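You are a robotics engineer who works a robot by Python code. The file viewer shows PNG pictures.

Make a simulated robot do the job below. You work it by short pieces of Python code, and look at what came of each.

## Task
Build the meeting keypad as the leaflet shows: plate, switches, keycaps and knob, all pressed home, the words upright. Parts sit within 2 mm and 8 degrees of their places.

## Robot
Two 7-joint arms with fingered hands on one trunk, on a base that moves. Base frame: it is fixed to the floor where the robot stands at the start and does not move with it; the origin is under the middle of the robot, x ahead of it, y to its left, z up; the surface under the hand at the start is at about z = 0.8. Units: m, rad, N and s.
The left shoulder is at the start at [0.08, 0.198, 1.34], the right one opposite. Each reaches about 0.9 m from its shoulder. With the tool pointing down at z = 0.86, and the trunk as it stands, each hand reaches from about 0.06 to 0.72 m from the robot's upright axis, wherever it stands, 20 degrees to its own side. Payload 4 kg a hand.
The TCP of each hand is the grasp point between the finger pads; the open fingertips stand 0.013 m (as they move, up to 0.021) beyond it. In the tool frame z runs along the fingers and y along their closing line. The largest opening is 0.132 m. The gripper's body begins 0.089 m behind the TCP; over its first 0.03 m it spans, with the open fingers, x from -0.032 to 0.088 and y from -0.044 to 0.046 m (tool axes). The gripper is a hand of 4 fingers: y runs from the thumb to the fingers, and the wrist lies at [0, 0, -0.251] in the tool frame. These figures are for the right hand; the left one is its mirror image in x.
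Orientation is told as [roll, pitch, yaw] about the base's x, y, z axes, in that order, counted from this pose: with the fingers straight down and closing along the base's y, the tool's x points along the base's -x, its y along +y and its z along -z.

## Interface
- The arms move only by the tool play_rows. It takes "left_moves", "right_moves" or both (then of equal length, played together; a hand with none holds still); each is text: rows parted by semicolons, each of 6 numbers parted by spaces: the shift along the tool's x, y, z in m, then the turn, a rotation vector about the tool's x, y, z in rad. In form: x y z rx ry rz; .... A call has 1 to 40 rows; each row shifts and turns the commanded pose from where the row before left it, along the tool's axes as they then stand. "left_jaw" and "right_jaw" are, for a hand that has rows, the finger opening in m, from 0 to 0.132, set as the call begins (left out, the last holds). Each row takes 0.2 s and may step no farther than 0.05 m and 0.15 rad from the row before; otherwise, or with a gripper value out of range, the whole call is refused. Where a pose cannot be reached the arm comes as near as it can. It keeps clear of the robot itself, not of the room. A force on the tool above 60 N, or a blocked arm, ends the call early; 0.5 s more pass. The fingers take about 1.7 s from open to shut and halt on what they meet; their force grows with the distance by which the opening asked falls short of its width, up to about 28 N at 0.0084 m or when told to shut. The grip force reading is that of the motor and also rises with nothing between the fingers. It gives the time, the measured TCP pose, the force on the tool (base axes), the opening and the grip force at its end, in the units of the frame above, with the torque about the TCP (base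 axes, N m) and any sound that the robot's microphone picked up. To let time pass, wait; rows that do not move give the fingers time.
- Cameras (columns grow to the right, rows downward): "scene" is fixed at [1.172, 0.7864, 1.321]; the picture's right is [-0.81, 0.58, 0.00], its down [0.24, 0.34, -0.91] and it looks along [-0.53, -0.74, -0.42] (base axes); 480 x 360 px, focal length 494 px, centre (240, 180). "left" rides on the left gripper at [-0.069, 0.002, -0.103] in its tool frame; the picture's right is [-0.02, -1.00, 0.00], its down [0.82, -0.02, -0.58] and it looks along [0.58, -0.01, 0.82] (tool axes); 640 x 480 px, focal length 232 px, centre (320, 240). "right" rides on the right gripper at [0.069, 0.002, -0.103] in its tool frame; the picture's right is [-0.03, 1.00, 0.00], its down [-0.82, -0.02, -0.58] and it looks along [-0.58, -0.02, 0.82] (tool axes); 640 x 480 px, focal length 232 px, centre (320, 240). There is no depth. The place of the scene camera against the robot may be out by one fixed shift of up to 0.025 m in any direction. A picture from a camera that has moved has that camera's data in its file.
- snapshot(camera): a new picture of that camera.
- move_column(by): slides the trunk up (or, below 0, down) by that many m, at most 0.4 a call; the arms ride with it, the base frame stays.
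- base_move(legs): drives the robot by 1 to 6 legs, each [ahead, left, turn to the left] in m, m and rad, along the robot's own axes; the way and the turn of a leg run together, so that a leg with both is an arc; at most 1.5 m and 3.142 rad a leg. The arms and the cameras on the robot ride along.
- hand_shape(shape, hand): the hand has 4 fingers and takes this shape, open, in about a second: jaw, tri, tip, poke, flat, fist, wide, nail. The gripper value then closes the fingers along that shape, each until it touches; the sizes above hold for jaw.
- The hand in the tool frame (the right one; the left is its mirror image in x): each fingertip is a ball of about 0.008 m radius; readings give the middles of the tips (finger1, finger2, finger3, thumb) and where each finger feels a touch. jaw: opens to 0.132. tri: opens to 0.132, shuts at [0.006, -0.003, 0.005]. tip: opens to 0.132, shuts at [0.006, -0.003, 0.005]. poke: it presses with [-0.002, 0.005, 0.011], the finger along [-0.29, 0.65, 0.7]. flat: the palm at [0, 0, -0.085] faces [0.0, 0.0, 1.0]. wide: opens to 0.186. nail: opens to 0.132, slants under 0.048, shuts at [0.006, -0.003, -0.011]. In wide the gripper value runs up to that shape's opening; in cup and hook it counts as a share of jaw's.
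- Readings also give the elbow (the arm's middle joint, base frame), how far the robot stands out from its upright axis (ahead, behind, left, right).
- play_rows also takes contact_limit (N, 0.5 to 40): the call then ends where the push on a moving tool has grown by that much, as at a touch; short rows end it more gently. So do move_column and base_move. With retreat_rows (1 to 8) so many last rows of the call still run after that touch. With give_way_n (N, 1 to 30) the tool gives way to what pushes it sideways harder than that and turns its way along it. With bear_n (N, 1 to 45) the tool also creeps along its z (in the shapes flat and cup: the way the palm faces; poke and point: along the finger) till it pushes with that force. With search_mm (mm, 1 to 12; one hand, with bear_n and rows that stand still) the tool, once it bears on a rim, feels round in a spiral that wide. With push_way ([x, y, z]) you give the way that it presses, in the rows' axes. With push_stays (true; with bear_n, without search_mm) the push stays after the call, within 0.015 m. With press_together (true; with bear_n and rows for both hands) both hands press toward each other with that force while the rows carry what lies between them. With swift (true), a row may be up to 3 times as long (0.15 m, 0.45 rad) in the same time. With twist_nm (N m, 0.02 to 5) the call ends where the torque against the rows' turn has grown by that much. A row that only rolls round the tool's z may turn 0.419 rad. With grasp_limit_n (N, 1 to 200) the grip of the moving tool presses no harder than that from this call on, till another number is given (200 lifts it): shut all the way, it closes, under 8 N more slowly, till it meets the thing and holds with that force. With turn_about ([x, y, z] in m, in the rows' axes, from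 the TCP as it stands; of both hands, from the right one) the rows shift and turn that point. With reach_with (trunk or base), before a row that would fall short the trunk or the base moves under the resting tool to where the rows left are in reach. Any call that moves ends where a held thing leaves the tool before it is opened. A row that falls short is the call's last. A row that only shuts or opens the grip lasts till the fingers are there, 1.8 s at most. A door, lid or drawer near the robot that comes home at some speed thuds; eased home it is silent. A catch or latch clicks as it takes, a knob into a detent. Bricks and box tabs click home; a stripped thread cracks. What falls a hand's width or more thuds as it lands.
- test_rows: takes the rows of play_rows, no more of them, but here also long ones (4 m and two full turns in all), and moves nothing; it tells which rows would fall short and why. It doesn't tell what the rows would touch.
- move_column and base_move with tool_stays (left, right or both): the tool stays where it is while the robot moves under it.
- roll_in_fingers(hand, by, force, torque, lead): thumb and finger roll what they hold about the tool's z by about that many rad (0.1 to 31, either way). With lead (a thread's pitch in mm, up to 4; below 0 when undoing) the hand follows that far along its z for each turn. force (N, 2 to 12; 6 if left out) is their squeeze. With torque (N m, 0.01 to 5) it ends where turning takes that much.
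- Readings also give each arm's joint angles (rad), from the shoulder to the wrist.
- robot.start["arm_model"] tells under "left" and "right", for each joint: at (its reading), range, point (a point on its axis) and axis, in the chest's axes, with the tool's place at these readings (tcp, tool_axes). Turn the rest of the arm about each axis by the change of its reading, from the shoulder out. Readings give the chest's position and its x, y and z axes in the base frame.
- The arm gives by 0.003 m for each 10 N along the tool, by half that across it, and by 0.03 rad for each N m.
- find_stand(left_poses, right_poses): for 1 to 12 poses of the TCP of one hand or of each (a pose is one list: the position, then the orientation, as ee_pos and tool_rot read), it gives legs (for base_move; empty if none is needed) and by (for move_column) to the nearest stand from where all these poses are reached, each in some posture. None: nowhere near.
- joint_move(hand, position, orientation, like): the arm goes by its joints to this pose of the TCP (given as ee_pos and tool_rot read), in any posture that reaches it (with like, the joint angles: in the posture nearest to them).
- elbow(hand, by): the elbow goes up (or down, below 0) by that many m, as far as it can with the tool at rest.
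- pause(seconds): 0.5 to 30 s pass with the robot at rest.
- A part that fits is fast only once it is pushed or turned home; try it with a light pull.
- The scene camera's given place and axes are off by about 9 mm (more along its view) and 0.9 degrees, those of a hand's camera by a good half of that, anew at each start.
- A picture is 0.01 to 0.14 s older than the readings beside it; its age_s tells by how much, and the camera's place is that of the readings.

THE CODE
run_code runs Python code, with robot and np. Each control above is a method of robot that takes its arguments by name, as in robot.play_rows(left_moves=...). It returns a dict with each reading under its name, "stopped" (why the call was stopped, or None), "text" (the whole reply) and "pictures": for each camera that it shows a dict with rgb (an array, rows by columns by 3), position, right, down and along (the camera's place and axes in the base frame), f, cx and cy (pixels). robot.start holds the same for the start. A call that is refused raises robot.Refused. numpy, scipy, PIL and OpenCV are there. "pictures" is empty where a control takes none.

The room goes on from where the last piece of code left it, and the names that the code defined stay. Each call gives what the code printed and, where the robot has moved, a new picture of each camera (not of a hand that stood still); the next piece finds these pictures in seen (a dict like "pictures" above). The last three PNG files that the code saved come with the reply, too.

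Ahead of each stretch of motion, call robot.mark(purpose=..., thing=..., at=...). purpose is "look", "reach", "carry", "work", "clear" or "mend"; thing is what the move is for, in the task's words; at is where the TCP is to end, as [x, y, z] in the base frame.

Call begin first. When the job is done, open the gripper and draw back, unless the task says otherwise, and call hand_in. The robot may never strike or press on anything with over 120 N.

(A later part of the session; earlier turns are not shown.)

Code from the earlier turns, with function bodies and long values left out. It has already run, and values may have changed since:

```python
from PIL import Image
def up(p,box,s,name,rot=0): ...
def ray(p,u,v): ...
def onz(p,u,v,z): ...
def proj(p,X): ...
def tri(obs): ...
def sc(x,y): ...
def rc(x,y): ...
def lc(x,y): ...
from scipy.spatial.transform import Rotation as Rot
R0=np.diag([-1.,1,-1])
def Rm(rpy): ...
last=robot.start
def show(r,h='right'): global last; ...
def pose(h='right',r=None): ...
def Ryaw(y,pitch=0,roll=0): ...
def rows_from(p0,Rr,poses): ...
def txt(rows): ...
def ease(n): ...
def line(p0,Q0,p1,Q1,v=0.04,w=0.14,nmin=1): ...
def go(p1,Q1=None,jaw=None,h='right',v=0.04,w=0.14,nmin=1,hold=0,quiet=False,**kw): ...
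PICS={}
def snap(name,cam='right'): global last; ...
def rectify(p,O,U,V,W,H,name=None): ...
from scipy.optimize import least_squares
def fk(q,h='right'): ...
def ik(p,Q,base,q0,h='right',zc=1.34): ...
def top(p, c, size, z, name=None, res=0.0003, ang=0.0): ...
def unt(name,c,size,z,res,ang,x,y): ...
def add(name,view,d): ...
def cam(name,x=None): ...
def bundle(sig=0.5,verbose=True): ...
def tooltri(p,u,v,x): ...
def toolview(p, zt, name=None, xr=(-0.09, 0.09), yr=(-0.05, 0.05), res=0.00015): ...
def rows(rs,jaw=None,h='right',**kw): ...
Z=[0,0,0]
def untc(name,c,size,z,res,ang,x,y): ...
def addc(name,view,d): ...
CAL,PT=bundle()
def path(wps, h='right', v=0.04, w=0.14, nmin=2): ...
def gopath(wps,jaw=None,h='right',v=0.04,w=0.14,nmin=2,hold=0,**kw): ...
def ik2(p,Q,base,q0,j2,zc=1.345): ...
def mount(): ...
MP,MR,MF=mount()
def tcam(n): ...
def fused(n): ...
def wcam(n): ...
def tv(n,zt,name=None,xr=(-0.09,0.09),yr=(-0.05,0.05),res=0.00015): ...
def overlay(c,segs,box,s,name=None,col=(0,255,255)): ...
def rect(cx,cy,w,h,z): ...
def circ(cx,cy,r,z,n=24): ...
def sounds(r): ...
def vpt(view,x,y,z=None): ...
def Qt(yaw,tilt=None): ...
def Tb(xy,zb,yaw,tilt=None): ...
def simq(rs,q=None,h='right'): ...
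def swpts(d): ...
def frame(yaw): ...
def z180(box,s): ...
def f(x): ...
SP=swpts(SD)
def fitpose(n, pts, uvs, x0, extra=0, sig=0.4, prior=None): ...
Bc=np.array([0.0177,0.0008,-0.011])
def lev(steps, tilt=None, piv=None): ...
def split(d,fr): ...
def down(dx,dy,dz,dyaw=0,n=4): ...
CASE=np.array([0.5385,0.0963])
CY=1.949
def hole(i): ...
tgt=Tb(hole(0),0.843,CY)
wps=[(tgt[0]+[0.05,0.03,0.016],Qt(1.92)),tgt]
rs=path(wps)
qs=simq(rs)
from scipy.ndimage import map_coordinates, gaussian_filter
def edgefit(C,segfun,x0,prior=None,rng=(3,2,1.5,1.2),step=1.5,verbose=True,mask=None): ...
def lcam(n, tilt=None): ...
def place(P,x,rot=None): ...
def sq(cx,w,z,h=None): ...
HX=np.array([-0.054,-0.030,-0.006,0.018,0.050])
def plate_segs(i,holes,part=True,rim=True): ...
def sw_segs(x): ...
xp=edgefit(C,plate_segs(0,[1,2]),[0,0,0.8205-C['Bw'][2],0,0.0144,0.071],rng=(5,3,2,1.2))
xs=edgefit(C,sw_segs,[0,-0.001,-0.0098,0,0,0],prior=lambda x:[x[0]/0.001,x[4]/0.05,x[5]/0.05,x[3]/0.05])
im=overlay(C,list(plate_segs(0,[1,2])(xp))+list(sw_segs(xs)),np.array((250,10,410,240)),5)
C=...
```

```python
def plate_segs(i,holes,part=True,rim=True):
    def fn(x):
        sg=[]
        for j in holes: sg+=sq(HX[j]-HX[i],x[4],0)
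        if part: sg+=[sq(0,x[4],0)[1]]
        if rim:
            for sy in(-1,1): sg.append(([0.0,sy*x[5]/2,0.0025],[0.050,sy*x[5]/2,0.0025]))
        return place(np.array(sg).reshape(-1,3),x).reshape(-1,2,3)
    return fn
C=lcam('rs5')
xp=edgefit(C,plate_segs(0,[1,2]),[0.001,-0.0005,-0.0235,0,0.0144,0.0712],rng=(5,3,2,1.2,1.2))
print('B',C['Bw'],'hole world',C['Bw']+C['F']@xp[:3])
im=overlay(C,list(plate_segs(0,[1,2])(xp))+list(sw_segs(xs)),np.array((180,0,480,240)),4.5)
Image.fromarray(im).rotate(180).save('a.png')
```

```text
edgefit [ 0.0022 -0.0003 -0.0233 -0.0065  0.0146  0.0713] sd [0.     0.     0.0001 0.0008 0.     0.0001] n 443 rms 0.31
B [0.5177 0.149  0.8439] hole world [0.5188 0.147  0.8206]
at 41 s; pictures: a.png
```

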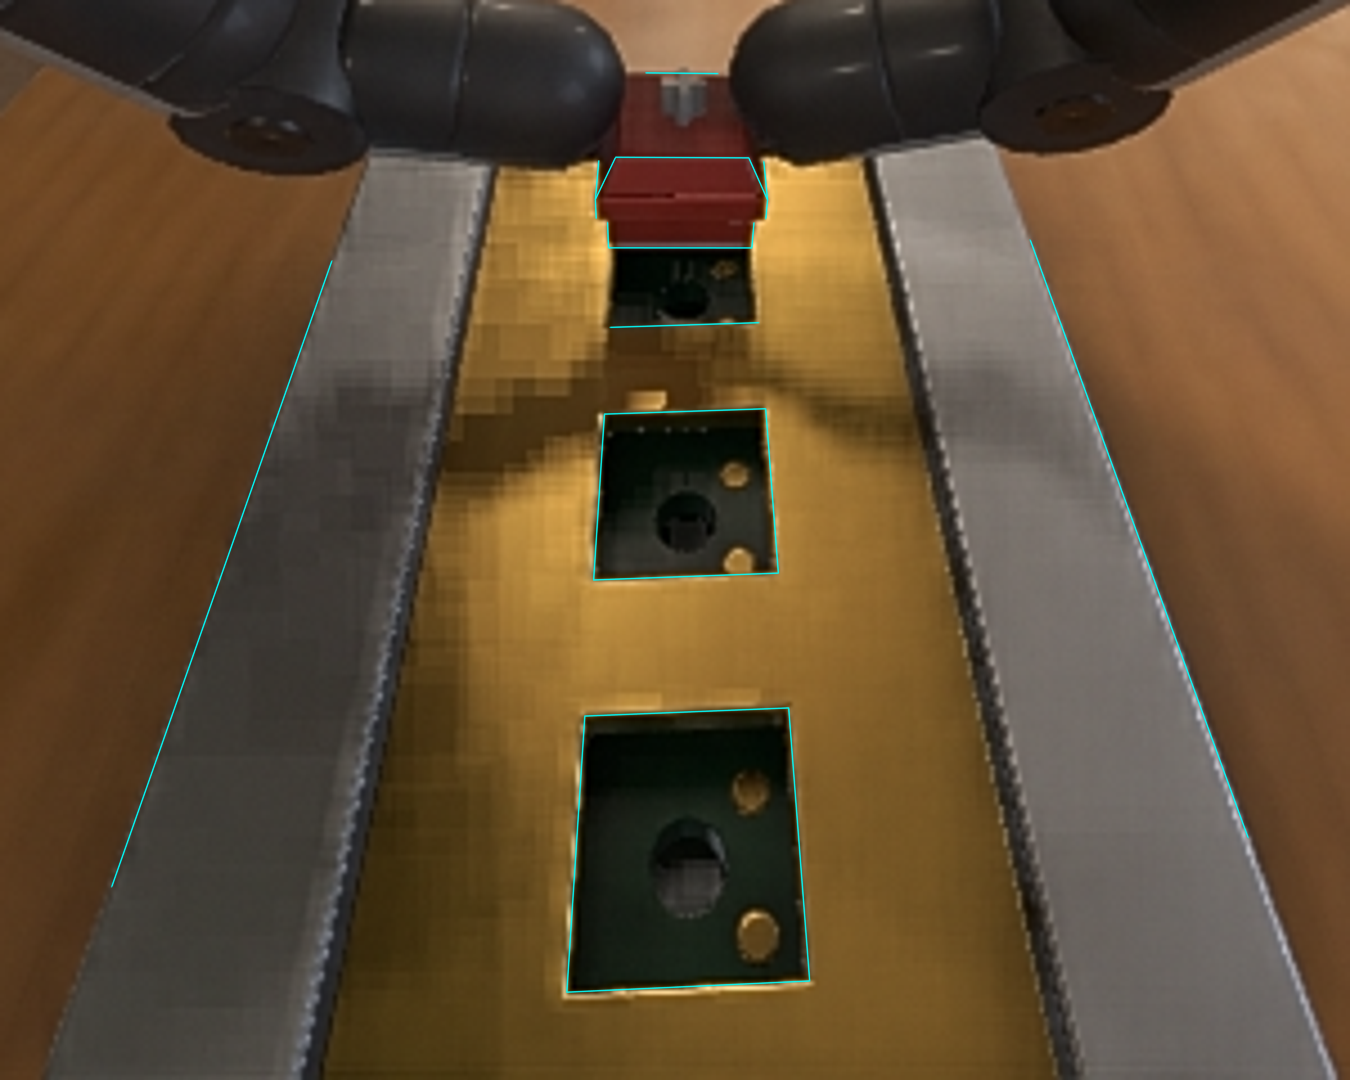

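```python
def measure_sw(n,i,holes,guess,name='a.png',xs0=None,part=True):
    snap(n);C=lcam(n)
    xp=edgefit(C,plate_segs(i,holes,part),list(guess)+[0,0.0146,0.0713],rng=(4,3,2,1.2),prior=lambda x:[(x[4]-0.0146)/0.00005,(x[5]-0.0713)/0.0001])
    xs=edgefit(C,sw_segs,[0,-0.0005,-0.0102,0,0,0] if xs0 is None else xs0,prior=lambda x:[(x[0]+0.0004)/0.0005,x[4]/0.05,x[5]/0.05,x[3]/0.05])
    bot=place([[0,0,-0.005]],xs,xs[4:6])[0]
    print('hole - switch bottom',xp[:3]-bot,'world yaw change',-(xp[3]-xs[3]),'B',C['Bw'])
    im=overlay(C,list(plate_segs(i,holes,part)(xp))+list(sw_segs(xs)),np.array((260,120,400,250)),5)
    im2=overlay(C,[],np.array((260,120,400,250)),5)
    Image.fromarray(np.hstack([im,im2])).rotate(180).save(name)
    return xp,xs
r=rows(lev(down(0.0026,-0.0002,-0.0067,0.005,n=3)))
xp,xs=measure_sw('rs6',0,[1,2],[-0.0004,-0.0001,-0.0166])
```

```text
{'stopped': None, 'time': 42.3, 'right_ee_pos': [0.5119, 0.166, 0.8349], 'right_tool_rot': [0.007, -0.353, 1.951], 'right_force': [-0.8, 0.0, 3.0], 'right_wrist_torque': [-0.05, -0.01, -0.03], 'right_width': 0.0036, 'right_finger_force': 7.8, 'right_shape': 'nail', 'right_fingertips': [[0.0181, 0.0121, -0.0098], [-0.018, 0.0058, -0.0124], [-0.0173, -0.0049, -0.0123], [0.018, -0.0131, -0.0094]], 'right_touch': [[0.0195, 0.007, -0.0028], None, None, [0.0196, -0.0087, -0.0028]], 'right_joint angles': [0.23, -0.567, 0.428, 1.97, 2.499, 2.515, -1.232], 'right_elbow': [0.2408, 0.0742, 1.0269]}
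{"right joints allow a turn about the tool's z of": [4.189, -1.745], 'robot x, y, heading': [0.1872, 0.2447, 0.267], 'chest position': [0.1909, 0.2468, 1.3386], 'stops so far': 1}
edgefit [ 0.0001  0.0002 -0.0174  0.0005  0.0146  0.0713] sd [0.     0.     0.0001 0.0008 0.     0.0001] n 446 rms 0.29
edgefit [ 0.0001 -0.0002 -0.0101 -0.0071  0.0476  0.0036] sd [0.0002 0.0001 0.0003 0.0185 0.0185 0.0077] n 73 rms 0.36
hole - switch bottom [ 0.0001  0.0002 -0.0023] world yaw change -0.007655376821065972 B [0.5182 0.1468 0.8384]
at 42 s; pictures: scene, right, a.png
```

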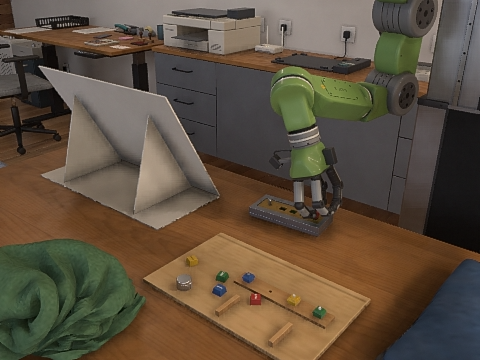

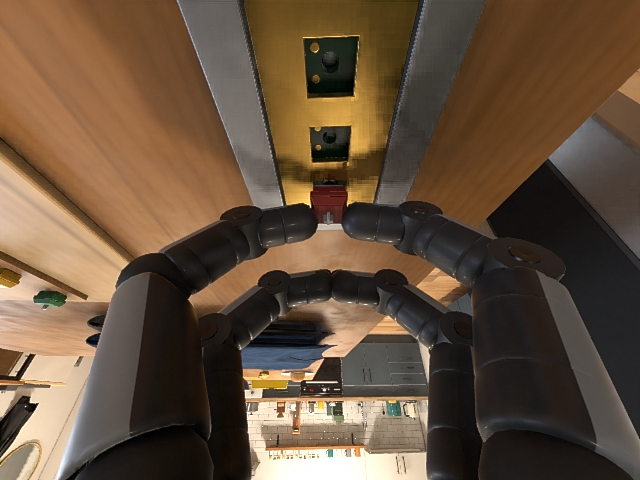

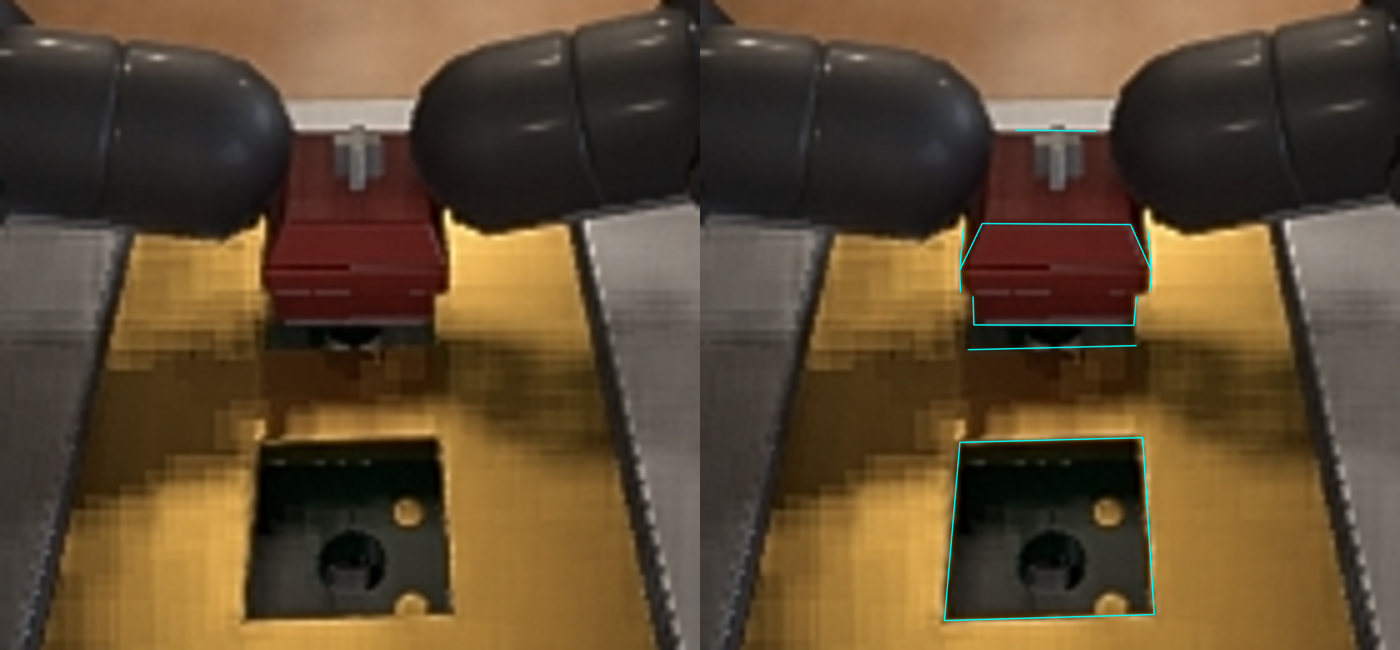

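```python
r=robot.pause(seconds=1.0);show(r)
s_=snap('sc1','scene');up(s_,(260,160,350,245),12,'a.png')
up(PICS['rs6'],(300,165,360,235),16,'b.png',180)
```

```text
{'stopped': None, 'time': 43.3, 'right_ee_pos': [0.512, 0.1659, 0.8348], 'right_tool_rot': [0.007, -0.351, 1.951], 'right_force': [-0.9, 0.5, 3.0], 'right_mean force': [-0.95, 1.02, 2.43], 'right_wrist_torque': [-0.05, -0.05, 0.02], 'right_width': 0.0036, 'right_finger_force': 8.2, 'right_shape': 'nail', 'right_fingertips': [[0.0181, 0.0121, -0.0098], [-0.018, 0.0058, -0.0124], [-0.0173, -0.0049, -0.0123], [0.018, -0.0131, -0.0094]], 'right_touch': [[0.0201, 0.0076, -0.0033], None, None, [0.0194, -0.0085, -0.0033]], 'right_joint angles': [0.229, -0.567, 0.428, 1.97, 2.498, 2.515, -1.23], 'right_elbow': [0.2408, 0.0742, 1.0269]}
{'robot x, y, heading': [0.1872, 0.2447, 0.267], 'chest position': [0.191, 0.2468, 1.3386], 'stops so far': 1}
at 43 s; pictures: scene, a.png, b.png
```

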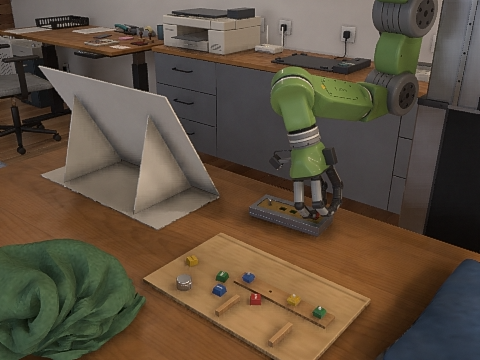

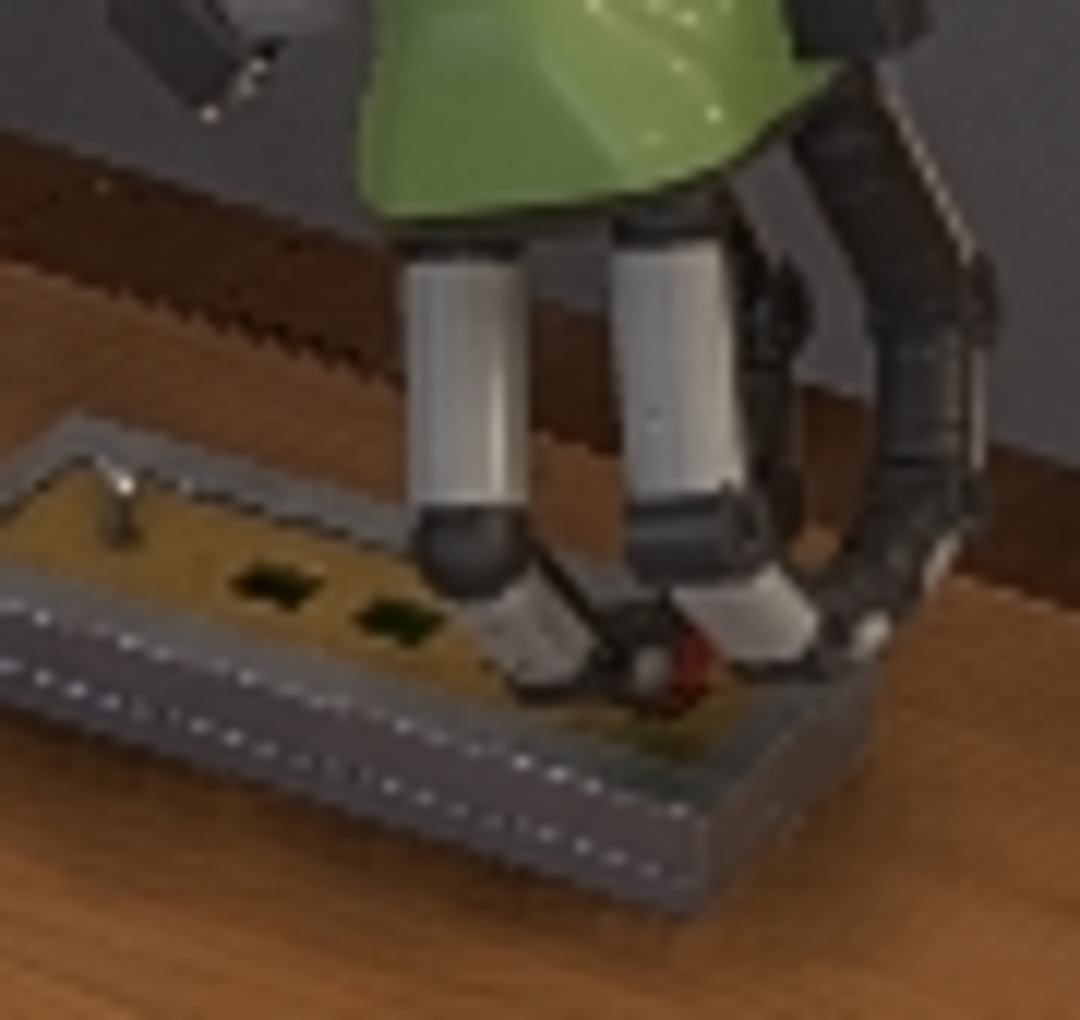

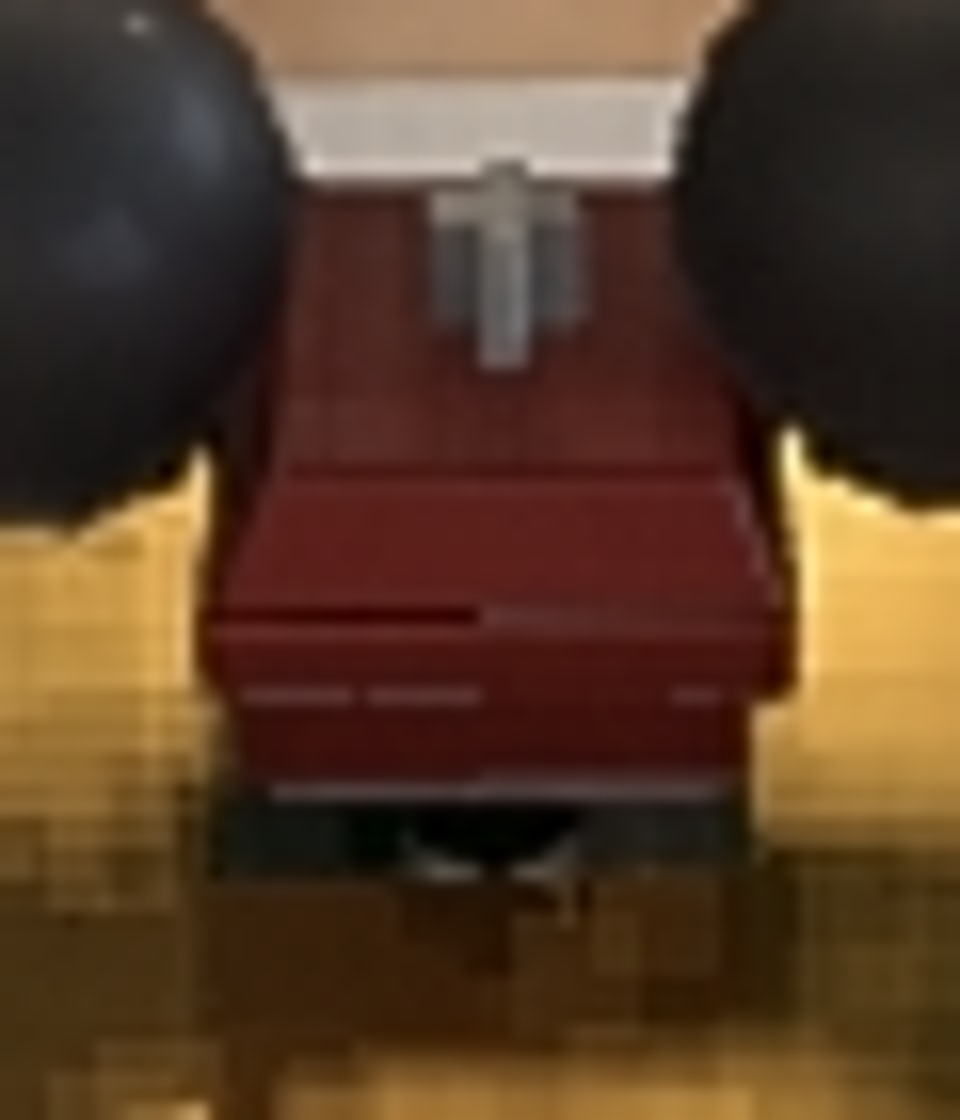

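```python
robot.mark(purpose='work',thing='red switch',at=list(Tb(hole(0),0.8305,CY)[0]))
r=rows(lev([(0,0.0001,-0.001)]*4+[(0,0,-0.0005)]*2),contact_limit=8)
xp,xs=measure_sw('rs7',0,[1,2],[0,0,-0.015],part=False)
```

```text
{'stopped': None, 'time': 44.7, 'right_ee_pos': [0.5106, 0.1667, 0.8312], 'right_tool_rot': [0.003, -0.346, 1.949], 'right_force': [-1.1, 1.4, 8.3], 'right_wrist_torque': [-0.15, -0.06, 0.0], 'right_width': 0.0044, 'right_finger_force': 7.8, 'right_shape': 'nail', 'right_fingertips': [[0.0179, 0.0128, -0.0103], [-0.018, 0.0058, -0.0124], [-0.0173, -0.0049, -0.0123], [0.0177, -0.013, -0.0114]], 'right_touch': [[0.019, 0.0076, -0.0031], None, None, [0.0202, -0.0075, -0.0028]], 'right_joint angles': [0.227, -0.564, 0.415, 1.97, 2.51, 2.496, -1.216], 'right_elbow': [0.2377, 0.0738, 1.0256]}
{"right joints allow a turn about the tool's z of": [4.189, -1.745], 'robot x, y, heading': [0.1872, 0.2447, 0.267], 'chest position': [0.1898, 0.2469, 1.3394], 'stops so far': 1}
edgefit [ 0.0004  0.0002 -0.0149 -0.0005  0.0146  0.0713] sd [0.     0.     0.0001 0.0008 0.     0.0001] n 431 rms 0.28
edgefit [-0.0002  0.     -0.0101  0.0002 -0.0226 -0.0472] sd [0.0002 0.0001 0.0003 0.0185 0.0174 0.0094] n 74 rms 0.27
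hole - switch bottom [0.0004 0.0003 0.0002] world yaw change 0.0006929446145469431 B [0.5176 0.1474 0.8352]
at 45 s; pictures: scene, a.png
```

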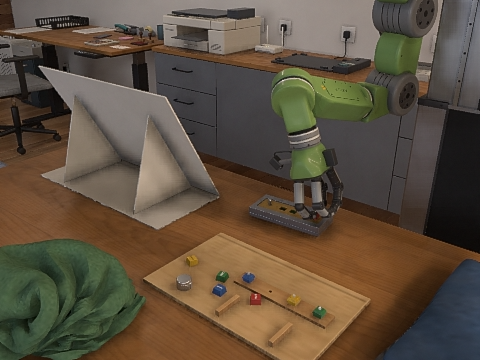

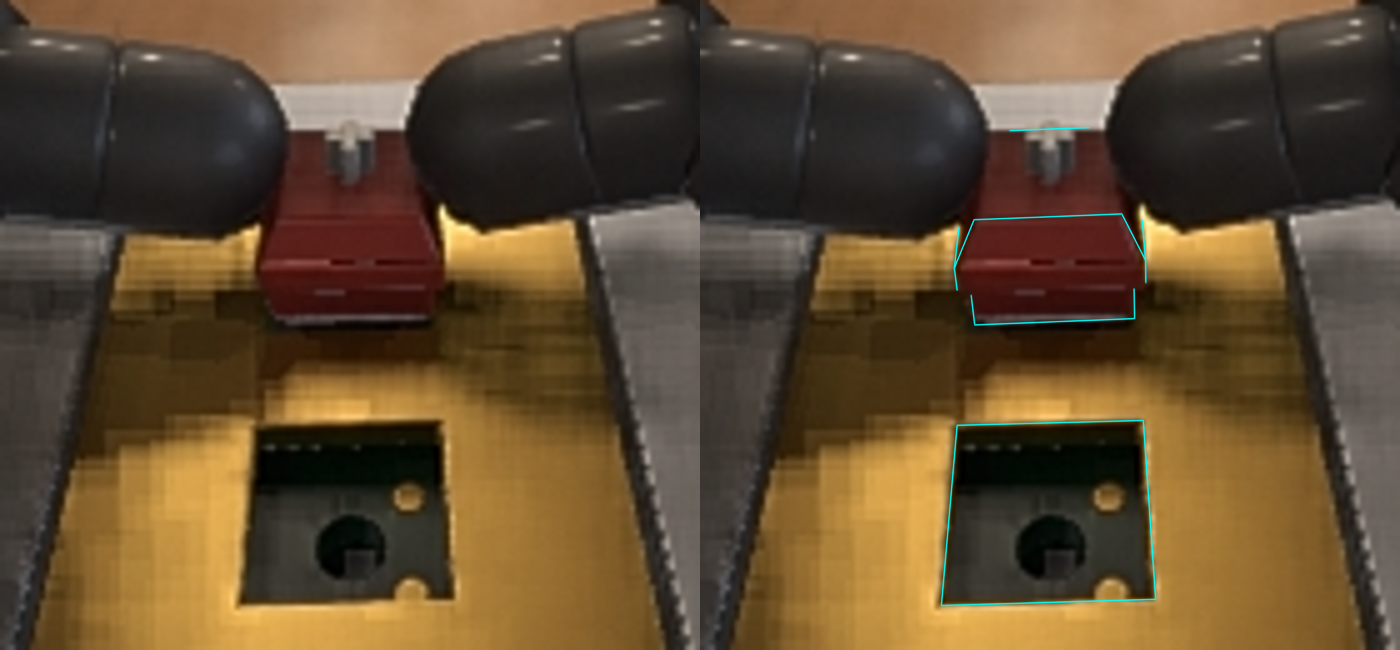

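```python
r=rows(lev([(0.0005,0.0003,-0.0005)]+[(0,0,-0.001)]*5),contact_limit=8)
xp,xs=measure_sw('rs8',0,[1,2],[0,0,-0.012],part=False)
```

```text
{'stopped': None, 'time': 46.2, 'right_ee_pos': [0.51, 0.1658, 0.8265], 'right_tool_rot': [0.0, -0.348, 1.953], 'right_force': [-0.4, 2.4, 9.8], 'right_wrist_torque': [-0.18, -0.08, 0.03], 'right_width': 0.0046, 'right_finger_force': 8.1, 'right_shape': 'nail', 'right_fingertips': [[0.0179, 0.0128, -0.0103], [-0.018, 0.0058, -0.0124], [-0.0173, -0.0049, -0.0123], [0.0177, -0.013, -0.0114]], 'right_touch': [[0.0186, 0.0084, -0.004], None, None, [0.0196, -0.0085, -0.0048]], 'right_joint angles': [0.227, -0.559, 0.4, 1.967, 2.531, 2.466, -1.203], 'right_elbow': [0.2335, 0.0754, 1.0274]}
{"right joints allow a turn about the tool's z of": [4.189, -1.745], 'robot x, y, heading': [0.1872, 0.2447, 0.267], 'chest position': [0.1898, 0.2472, 1.3394], 'heard': 'snap', 'stops so far': 1}
edgefit [ 0.0004 -0.0001 -0.01    0.0036  0.0146  0.0713] sd [0.     0.     0.0001 0.0007 0.     0.0001] n 437 rms 0.31
edgefit [ 0.0023 -0.0008 -0.0074  0.0789 -0.1676 -0.0726] sd [0.0003 0.0001 0.0003 0.0173 0.0153 0.0082] n 80 rms 0.47
hole - switch bottom [-0.0023  0.0015  0.0023] world yaw change 0.07529709854122664 B [0.5171 0.1459 0.8307]
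at 46 s; pictures: scene, right, a.png
```

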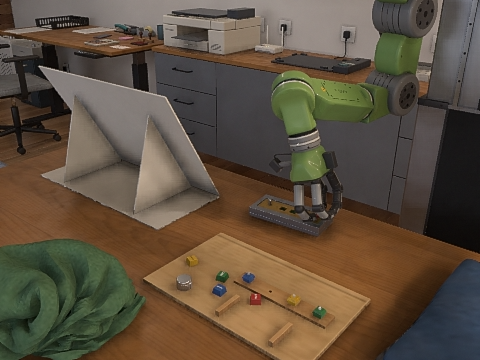

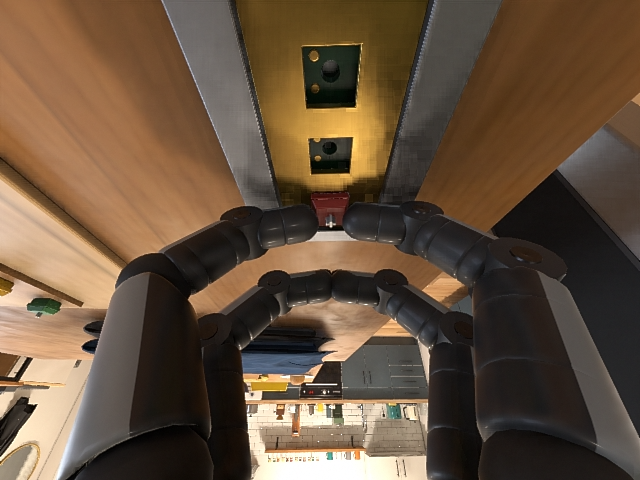

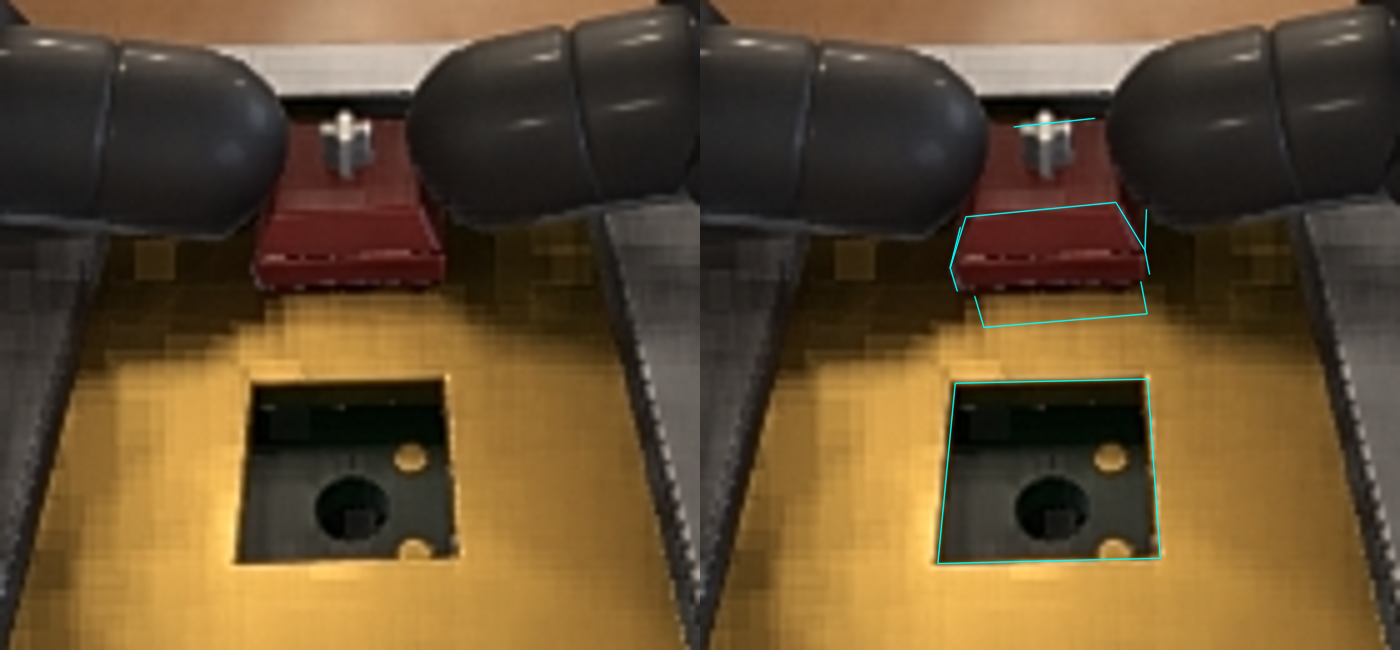

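```python
def seat_sw(n,xp,i=0,j=None,name='a.png'):
    # height of the flange's underside over the plate for the switch in hole j (xp = pose of hole i)
    C=lcam(n);j=i if j is None else j
    P={k:np.array(v) for k,v in SP.items()}
    sg=np.array([(P['tNL'],P['tNR']),(P['tFL']*[1,.7,1],P['tFR']*[1,.7,1]),(P['fNL'],P['fNR']),(P['tNL'],P['fNL']),(P['tNR'],P['fNR'])]).reshape(-1,3)
    fn=lambda x:place(sg+[HX[j]-HX[i],x[1],x[0]],xp).reshape(-1,2,3)
    x=edgefit(C,fn,[0.0003,0],rng=(2,1.2,1.0))
    st=place(circ(HX[j]-HX[i],x[1],0.0004,0.010+x[0]),xp);fl=place(rect(HX[j]-HX[i],x[1],0.0156,0.0156,0),xp)
    c0=proj(C,place([[HX[j]-HX[i],0,0.004]],xp)[0]).round().astype(int);box=np.array((c0[0]-35,c0[1]-35,c0[0]+35,c0[1]+35))
    Image.fromarray(np.hstack([overlay(C,list(fn(x))+[st,fl],box,10),overlay(C,[],box,10)])).rotate(180).save(name)
    return x
seat_sw('rs8',xp)
```

```text
edgefit [0.0013 0.0001] sd [0.     0.0001] n 61 rms 0.41
at 46 s; pictures: a.png
```

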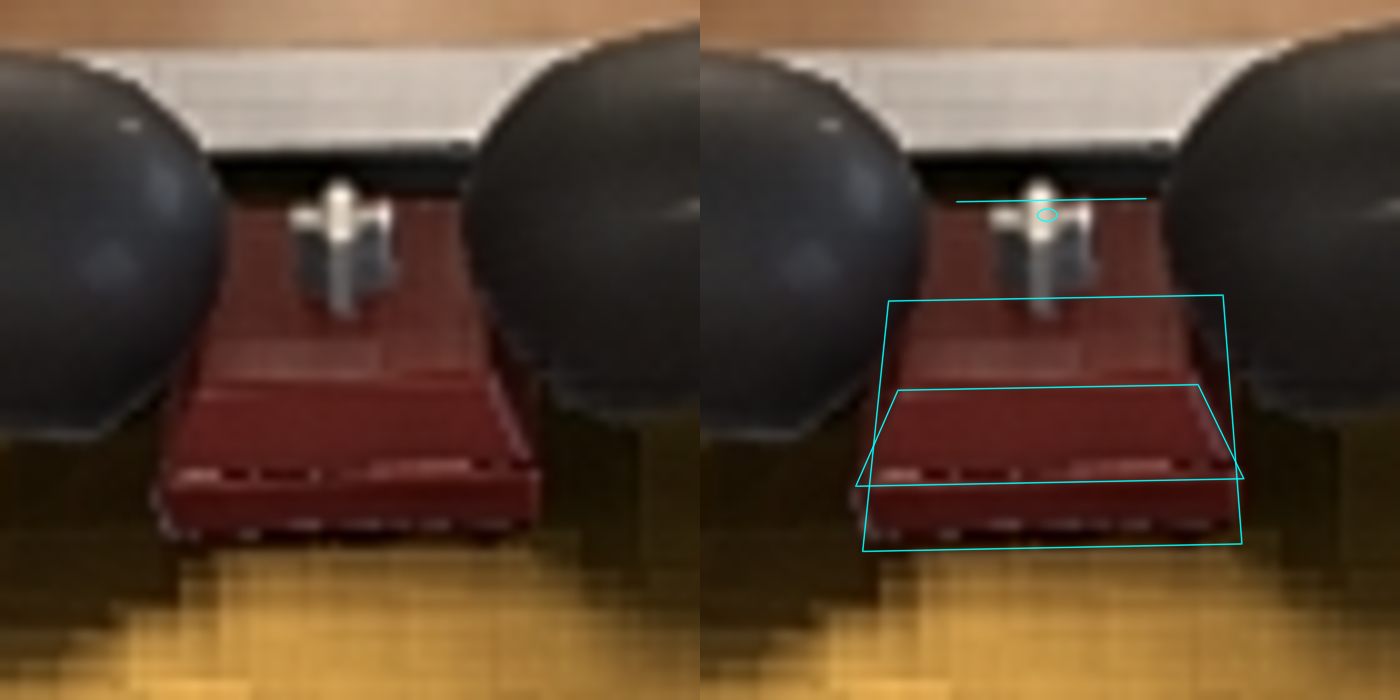

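```python
r=rows(lev([(0,0,-0.001)]*5),contact_limit=10)
def plate_only(n,i,holes,guess,part=False):
    snap(n);C=lcam(n)
    xp=edgefit(C,plate_segs(i,holes,part),list(guess)+[0,0.0146,0.0713],rng=(4,3,2,1.2),prior=lambda x:[(x[4]-0.0146)/0.00005,(x[5]-0.0713)/0.0001])
    print('B',C['Bw'],'hole world',C['Bw']+C['F']@xp[:3]);return xp
xp=plate_only('rs9',0,[1,2],[0.0004,0,-0.009]);seat_sw('rs9',xp)
```

```text
{'stopped': "stopped in row 5 (right hand): the force on the tool changed by as much as was asked; the commanded pose now lies on the row's line, as far along as the tool got", 'time': 48.1, 'right_ee_pos': [0.5101, 0.1656, 0.8266], 'right_tool_rot': [0.005, -0.346, 1.951], 'right_force': [-0.8, 2.6, 4.3], 'right_wrist_torque': [-0.04, -0.01, 0.01], 'right_width': 0.0041, 'right_finger_force': 7.7, 'right_shape': 'nail', 'right_fingertips': [[0.0179, 0.0128, -0.0103], [-0.018, 0.0058, -0.0124], [-0.0173, -0.0049, -0.0123], [0.0177, -0.013, -0.0114]], 'right_touch': [[0.0188, 0.0083, -0.0023], None, None, [0.0199, -0.0078, -0.0034]], 'right_joint angles': [0.225, -0.559, 0.401, 1.967, 2.525, 2.47, -1.201], 'right_elbow': [0.2335, 0.0754, 1.0274]}
{"right joints allow a turn about the tool's z of": [4.189, -1.745], 'robot x, y, heading': [0.1872, 0.2447, 0.267], 'chest position': [0.1902, 0.247, 1.3392], 'stops so far': 1, 'stopped in row 5 (right hand)': "the force on the tool changed by as much as was asked; the commanded pose now lies on the row's line, as far along as the tool got"}
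edgefit [ 0.0002 -0.     -0.0099  0.0003  0.0146  0.0713] sd [0.     0.     0.0001 0.0007 0.     0.0001] n 439 rms 0.3
B [0.5177 0.147  0.8312] hole world [0.5178 0.1468 0.8213]
edgefit [ 0.0007 -0.0002] sd [0.     0.0001] n 57 rms 0.32
at 48 s; pictures: scene, a.png
```

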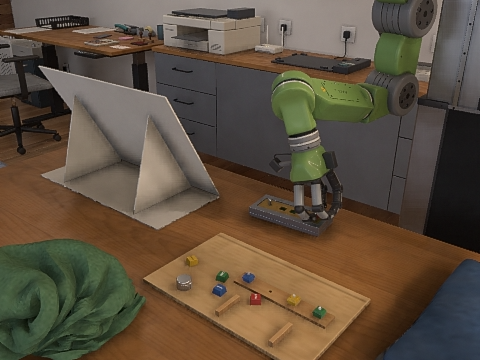

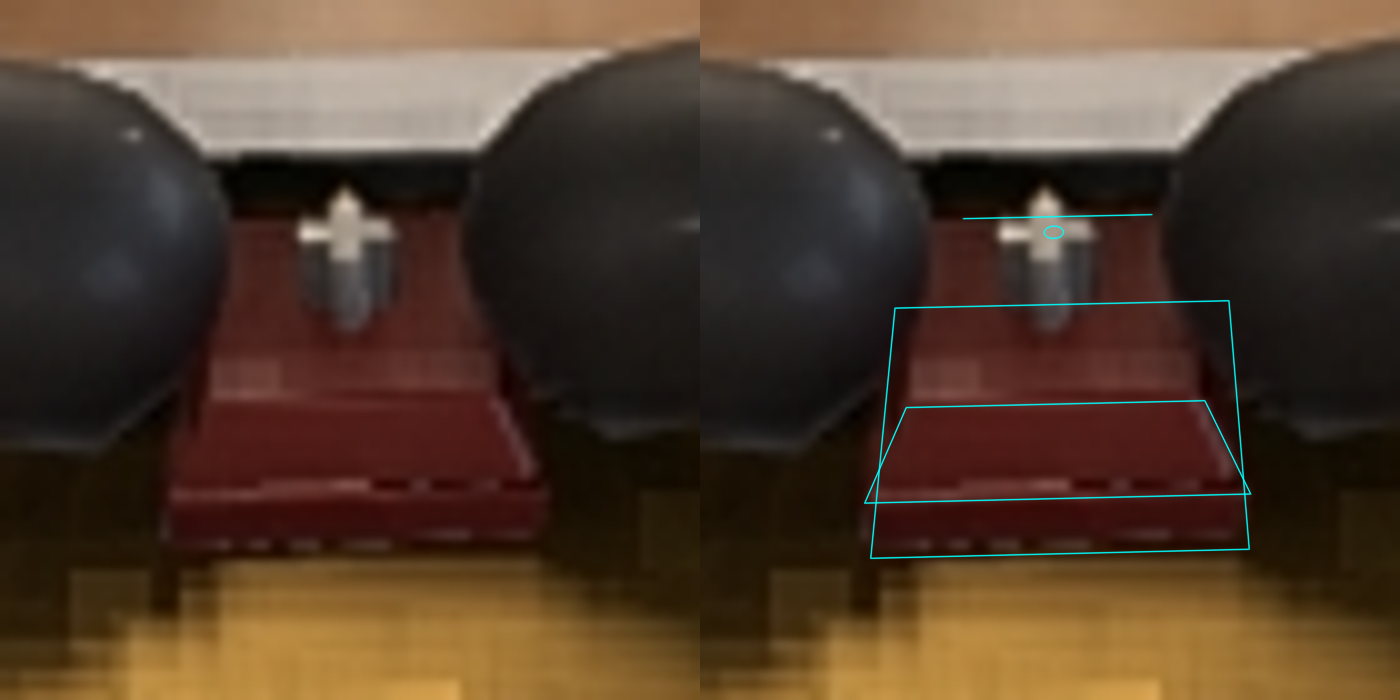

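```python
def poses_after(rs):
    p,Q=pose()
    for r_ in rs: p=p+Q@np.array(r_[:3]);Q=Q@Rot.from_rotvec(r_[3:]).as_matrix()
    return p,Q
def path_from(p0,Q0,wps,**kw):
    global last
    keep=last;last=dict(last);last['right_ee_pos']=list(p0);last['right_tool_rot']=list(Rot.from_matrix(Q0@R0).as_euler('xyz'))
    try: return path(wps,**kw)
    finally: last=keep
u_=frame(1.83)[:2,0];SW={k:np.array([0.7348,0.2747])+u_*0.0453*i for k,i in dict(green=-2,yellow=-1,red=0,blue=1).items()}
robot.mark(purpose='clear',thing='red switch',at=list(Tb(hole(0),0.845,CY)[0]))
r=rows(lev([(0,0,0.001),(0,0,0.004),(0,0,0.009)]),jaw=0.019)
tgt=Tb(SW['green'],0.844,1.83)
robot.mark(purpose='reach',thing='green switch',at=list(Tb(SW['green'],0.828,1.83)[0]))
p0,Q0=pose()
rs=path([(p0+[0.03,0.03,0.016],Qt(1.93)),(tgt[0]+[-0.035,-0.035,0.012],Qt(1.85)),tgt]);print(np.round(simq(rs)[-1],2))
r=rows(rs)
def row_fit(n,nb,guess,own=True,name='a.png'):
    # nb: offsets (in pitches, + toward the camera) of switches still in the holder
    C=lcam(n);P={k:np.array(v) for k,v in SP.items()}
    one=np.array([(P['tNL'],P['tNR']),(P['lNL'],P['lNR']),(P['tFL'],P['tFR']),(P['fNL'],P['fNL']-[0.012,0,0]),(P['fNR'],P['fNR']-[0.012,0,0])]).reshape(-1,3)
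    sg=np.concatenate([one+[0.0453*k,0,0] for k in nb])
    fn=lambda x:place(sg,x).reshape(-1,2,3)
    x=edgefit(C,fn,list(guess)+[0],rng=(4,3,2,1.2),prior=lambda x:[(x[2]+C['Bw'][2]-0.8182)/0.0006,x[3]/0.01])
    print('B',C['Bw'],'switch world',C['Bw']+C['F']@x[:3])
    Image.fromarray(overlay(C,list(fn(x)),np.array((260,10,400,240)),5)).rotate(180).save(name);return x
snap('gs1');C=lcam('gs1');g=C['F'].T@(np.r_[SW['green'],0.8182]-C['Bw']);print(g)
x=row_fit('gs1',[0,1],g)
```

```text
{'stopped': None, 'time': 50.9, 'right_ee_pos': [0.5111, 0.1638, 0.8374], 'right_tool_rot': [0.0, -0.35, 1.953], 'right_force': [0.4, 0.2, 1.0], 'right_wrist_torque': [-0.01, -0.01, -0.02], 'right_width': 0.0202, 'right_finger_force': 0.1, 'right_shape': 'nail', 'right_fingertips': [[0.0175, 0.0187, -0.0108], [-0.0183, 0.0176, -0.0113], [-0.0183, -0.0176, -0.01], [0.0183, -0.0185, -0.0105]], 'right_joint angles': [0.236, -0.579, 0.442, 1.979, 2.487, 2.532, -1.246], 'right_elbow': [0.2391, 0.0736, 1.0298]}
{"right joints allow a turn about the tool's z of": [4.363, -1.745], 'robot x, y, heading': [0.1872, 0.2447, 0.267], 'chest position': [0.1899, 0.2462, 1.3384], 'stops so far': 1}
[-0.23  0.3   0.18  1.3   2.77  2.09 -0.41]
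{'stopped': None, 'time': 54.0, 'right_ee_pos': [0.7076, 0.3823, 0.8417], 'right_tool_rot': [0.005, -0.358, 1.825], 'right_force': [0.8, -0.3, 0.6], 'right_wrist_torque': [0.03, 0.01, -0.01], 'right_width': 0.0197, 'right_finger_force': 0.0, 'right_shape': 'nail', 'right_fingertips': [[0.0179, 0.018, -0.0107], [-0.0186, 0.0172, -0.0109], [-0.0183, -0.0176, -0.01], [0.0179, -0.0164, -0.0108]], 'right_joint angles': [-0.227, 0.298, 0.19, 1.299, 2.78, 2.091, -0.417], 'right_elbow': [0.4584, 0.1537, 1.0494]}
{"right joints allow a turn about the tool's z of": [3.316, -2.618], 'robot x, y, heading': [0.1872, 0.2447, 0.267], 'chest position': [0.191, 0.2483, 1.3394], 'stops so far': 1}
[ 0.0006  0.0007 -0.0268]
edgefit [ 0.0009  0.0009 -0.0264 -0.0167] sd [0.     0.0001 0.0001 0.0014] n 188 rms 0.38
B [0.7122 0.363  0.845 ] switch world [0.7115 0.3619 0.8185]
at 54 s; pictures: scene, right, a.png
```

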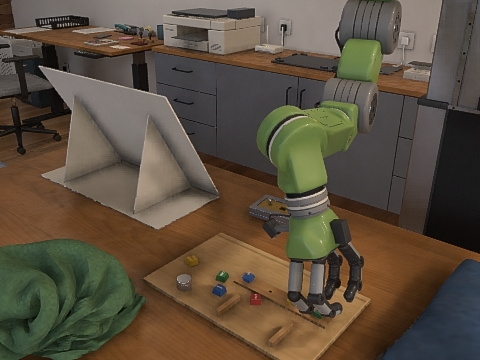

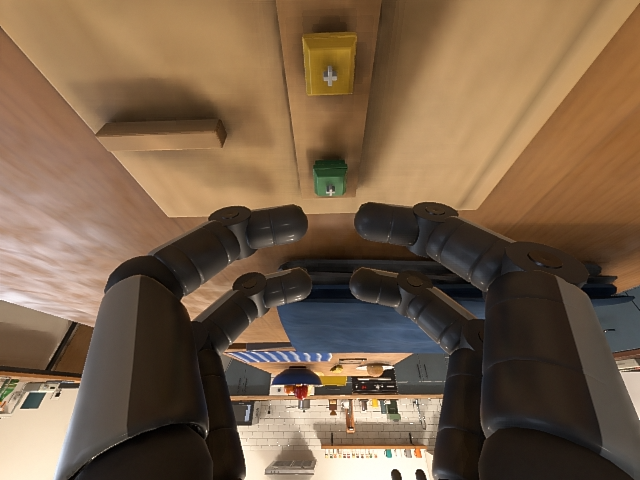

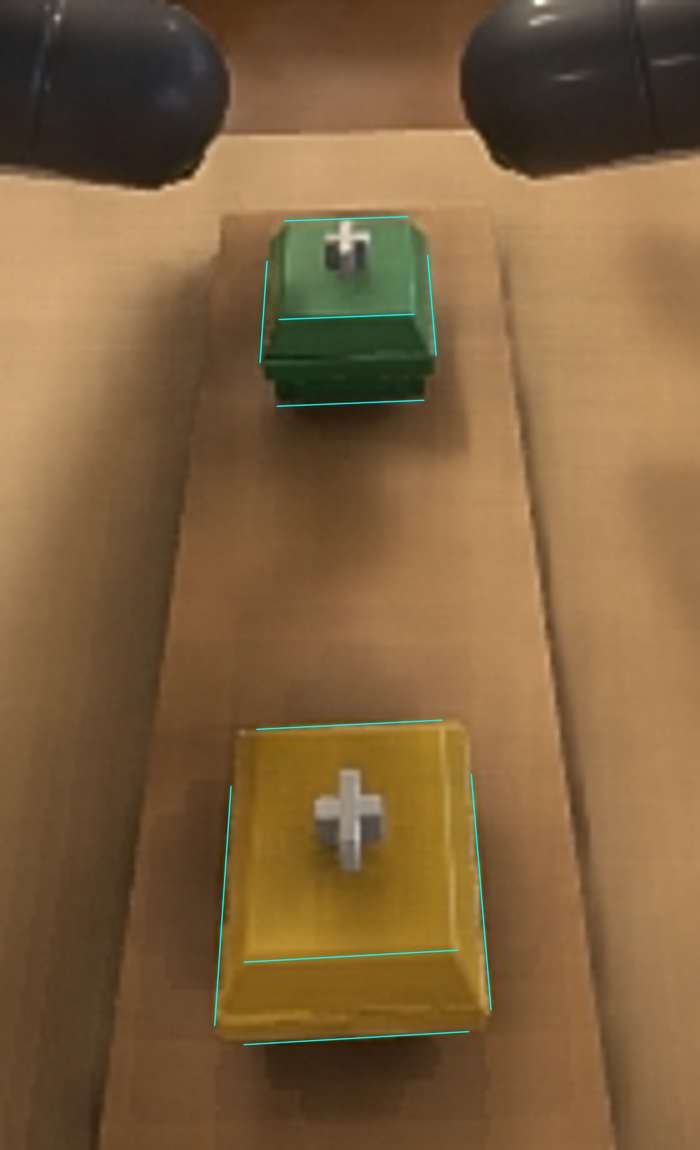

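```python
def swfit(n):
    C=lcam(n)
    xs=edgefit(C,sw_segs,[0,-0.0005,-0.0102,0,0,0],prior=lambda x:[(x[0]+0.0004)/0.0005,x[4]/0.05,x[5]/0.05,x[3]/0.05])
    return xs
r=rows(lev(down(0.0012,0.0013,-0.0163,0.011)))
r=rows([Z],jaw=0.0,grasp_limit_n=8)
snap('gs2');swfit('gs2')
ok=r.get('right_touch') and r['right_touch'][0] and r['right_touch'][3]
if ok:
    robot.mark(purpose='carry',thing='green switch',at=list(Tb(hole(1),0.831,CY)[0]))
    r=rows(lev([(0,0,0.003),(0,0,0.007),(0,0,0.010)]))
    snap('gs3');xs=swfit('gs3')
    up(PICS['gs3'],(270,140,390,260),7,'a.png',180)
```

```text
{'stopped': None, 'time': 55.0, 'right_ee_pos': [0.7059, 0.3801, 0.8239], 'right_tool_rot': [0.003, -0.357, 1.834], 'right_force': [-0.2, 0.8, -0.4], 'right_wrist_torque': [-0.01, 0.01, 0.01], 'right_width': 0.0197, 'right_finger_force': 0.1, 'right_shape': 'nail', 'right_fingertips': [[0.0179, 0.018, -0.0107], [-0.0186, 0.0172, -0.0109], [-0.0183, -0.0176, -0.01], [0.0179, -0.0164, -0.0108]], 'right_joint angles': [-0.222, 0.304, 0.164, 1.269, 2.813, 2.032, -0.412], 'right_elbow': [0.457, 0.1514, 1.0451]}
{"right joints allow a turn about the tool's z of": [3.316, -2.618], 'robot x, y, heading': [0.1872, 0.2447, 0.267], 'chest position': [0.191, 0.2483, 1.3394], 'stops so far': 1}
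{'stopped': None, 'time': 56.1, 'right_ee_pos': [0.7055, 0.3804, 0.8241], 'right_tool_rot': [0.003, -0.357, 1.834], 'right_force': [0.4, -0.4, 0.4], 'right_mean force': [0.14, 0.49, 0.29], 'right_wrist_torque': [-0.02, 0.0, -0.02], 'right_width': 0.0052, 'right_finger_force': 8.0, 'right_shape': 'nail', 'right_fingertips': [[0.0185, 0.0119, -0.0113], [-0.018, 0.0067, -0.0122], [-0.0172, -0.0049, -0.0118], [0.0176, -0.0145, -0.0112]], 'right_touch': [[0.02, 0.0065, -0.0033], None, None, [0.0193, -0.0074, -0.0036]], 'right_joint angles': [-0.223, 0.302, 0.166, 1.272, 2.812, 2.032, -0.41], 'right_elbow': [0.4577, 0.1517, 1.0441]}
{"right joints allow a turn about the tool's z of": [3.316, -2.618], 'robot x, y, heading': [0.1872, 0.2447, 0.267], 'chest position': [0.1911, 0.2483, 1.3394], 'stops so far': 1}
edgefit [ 0.0001 -0.0007 -0.0098 -0.0079  0.0123 -0.1472] sd [0.0004 0.0002 0.0004 0.0228 0.0204 0.0099] n 68 rms 0.42
{'stopped': None, 'time': 57.1, 'right_ee_pos': [0.7071, 0.3794, 0.8437], 'right_tool_rot': [0.001, -0.357, 1.834], 'right_force': [-0.5, -0.1, 0.5], 'right_wrist_torque': [0.01, 0.0, -0.02], 'right_width': 0.0042, 'right_finger_force': 7.4, 'right_shape': 'nail', 'right_fingertips': [[0.0178, 0.0122, -0.0103], [-0.0181, 0.0061, -0.0117], [-0.0172, -0.0049, -0.0118], [0.0172, -0.0134, -0.01]], 'right_touch': [[0.0205, 0.007, -0.0028], None, None, [0.02, -0.009, -0.0031]], 'right_joint angles': [-0.223, 0.288, 0.202, 1.306, 2.77, 2.11, -0.435], 'right_elbow': [0.4563, 0.1506, 1.05]}
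{"right joints allow a turn about the tool's z of": [3.316, -2.443], 'robot x, y, heading': [0.1872, 0.2447, 0.267], 'chest position': [0.1909, 0.2482, 1.3394], 'stops so far': 1}
edgefit [-0.0026 -0.0006 -0.0112 -0.0147  0.0315 -0.0481] sd [0.0003 0.0001 0.0003 0.0155 0.0131 0.009 ] n 75 rms 0.22
at 57 s; pictures: scene, right, a.png
```

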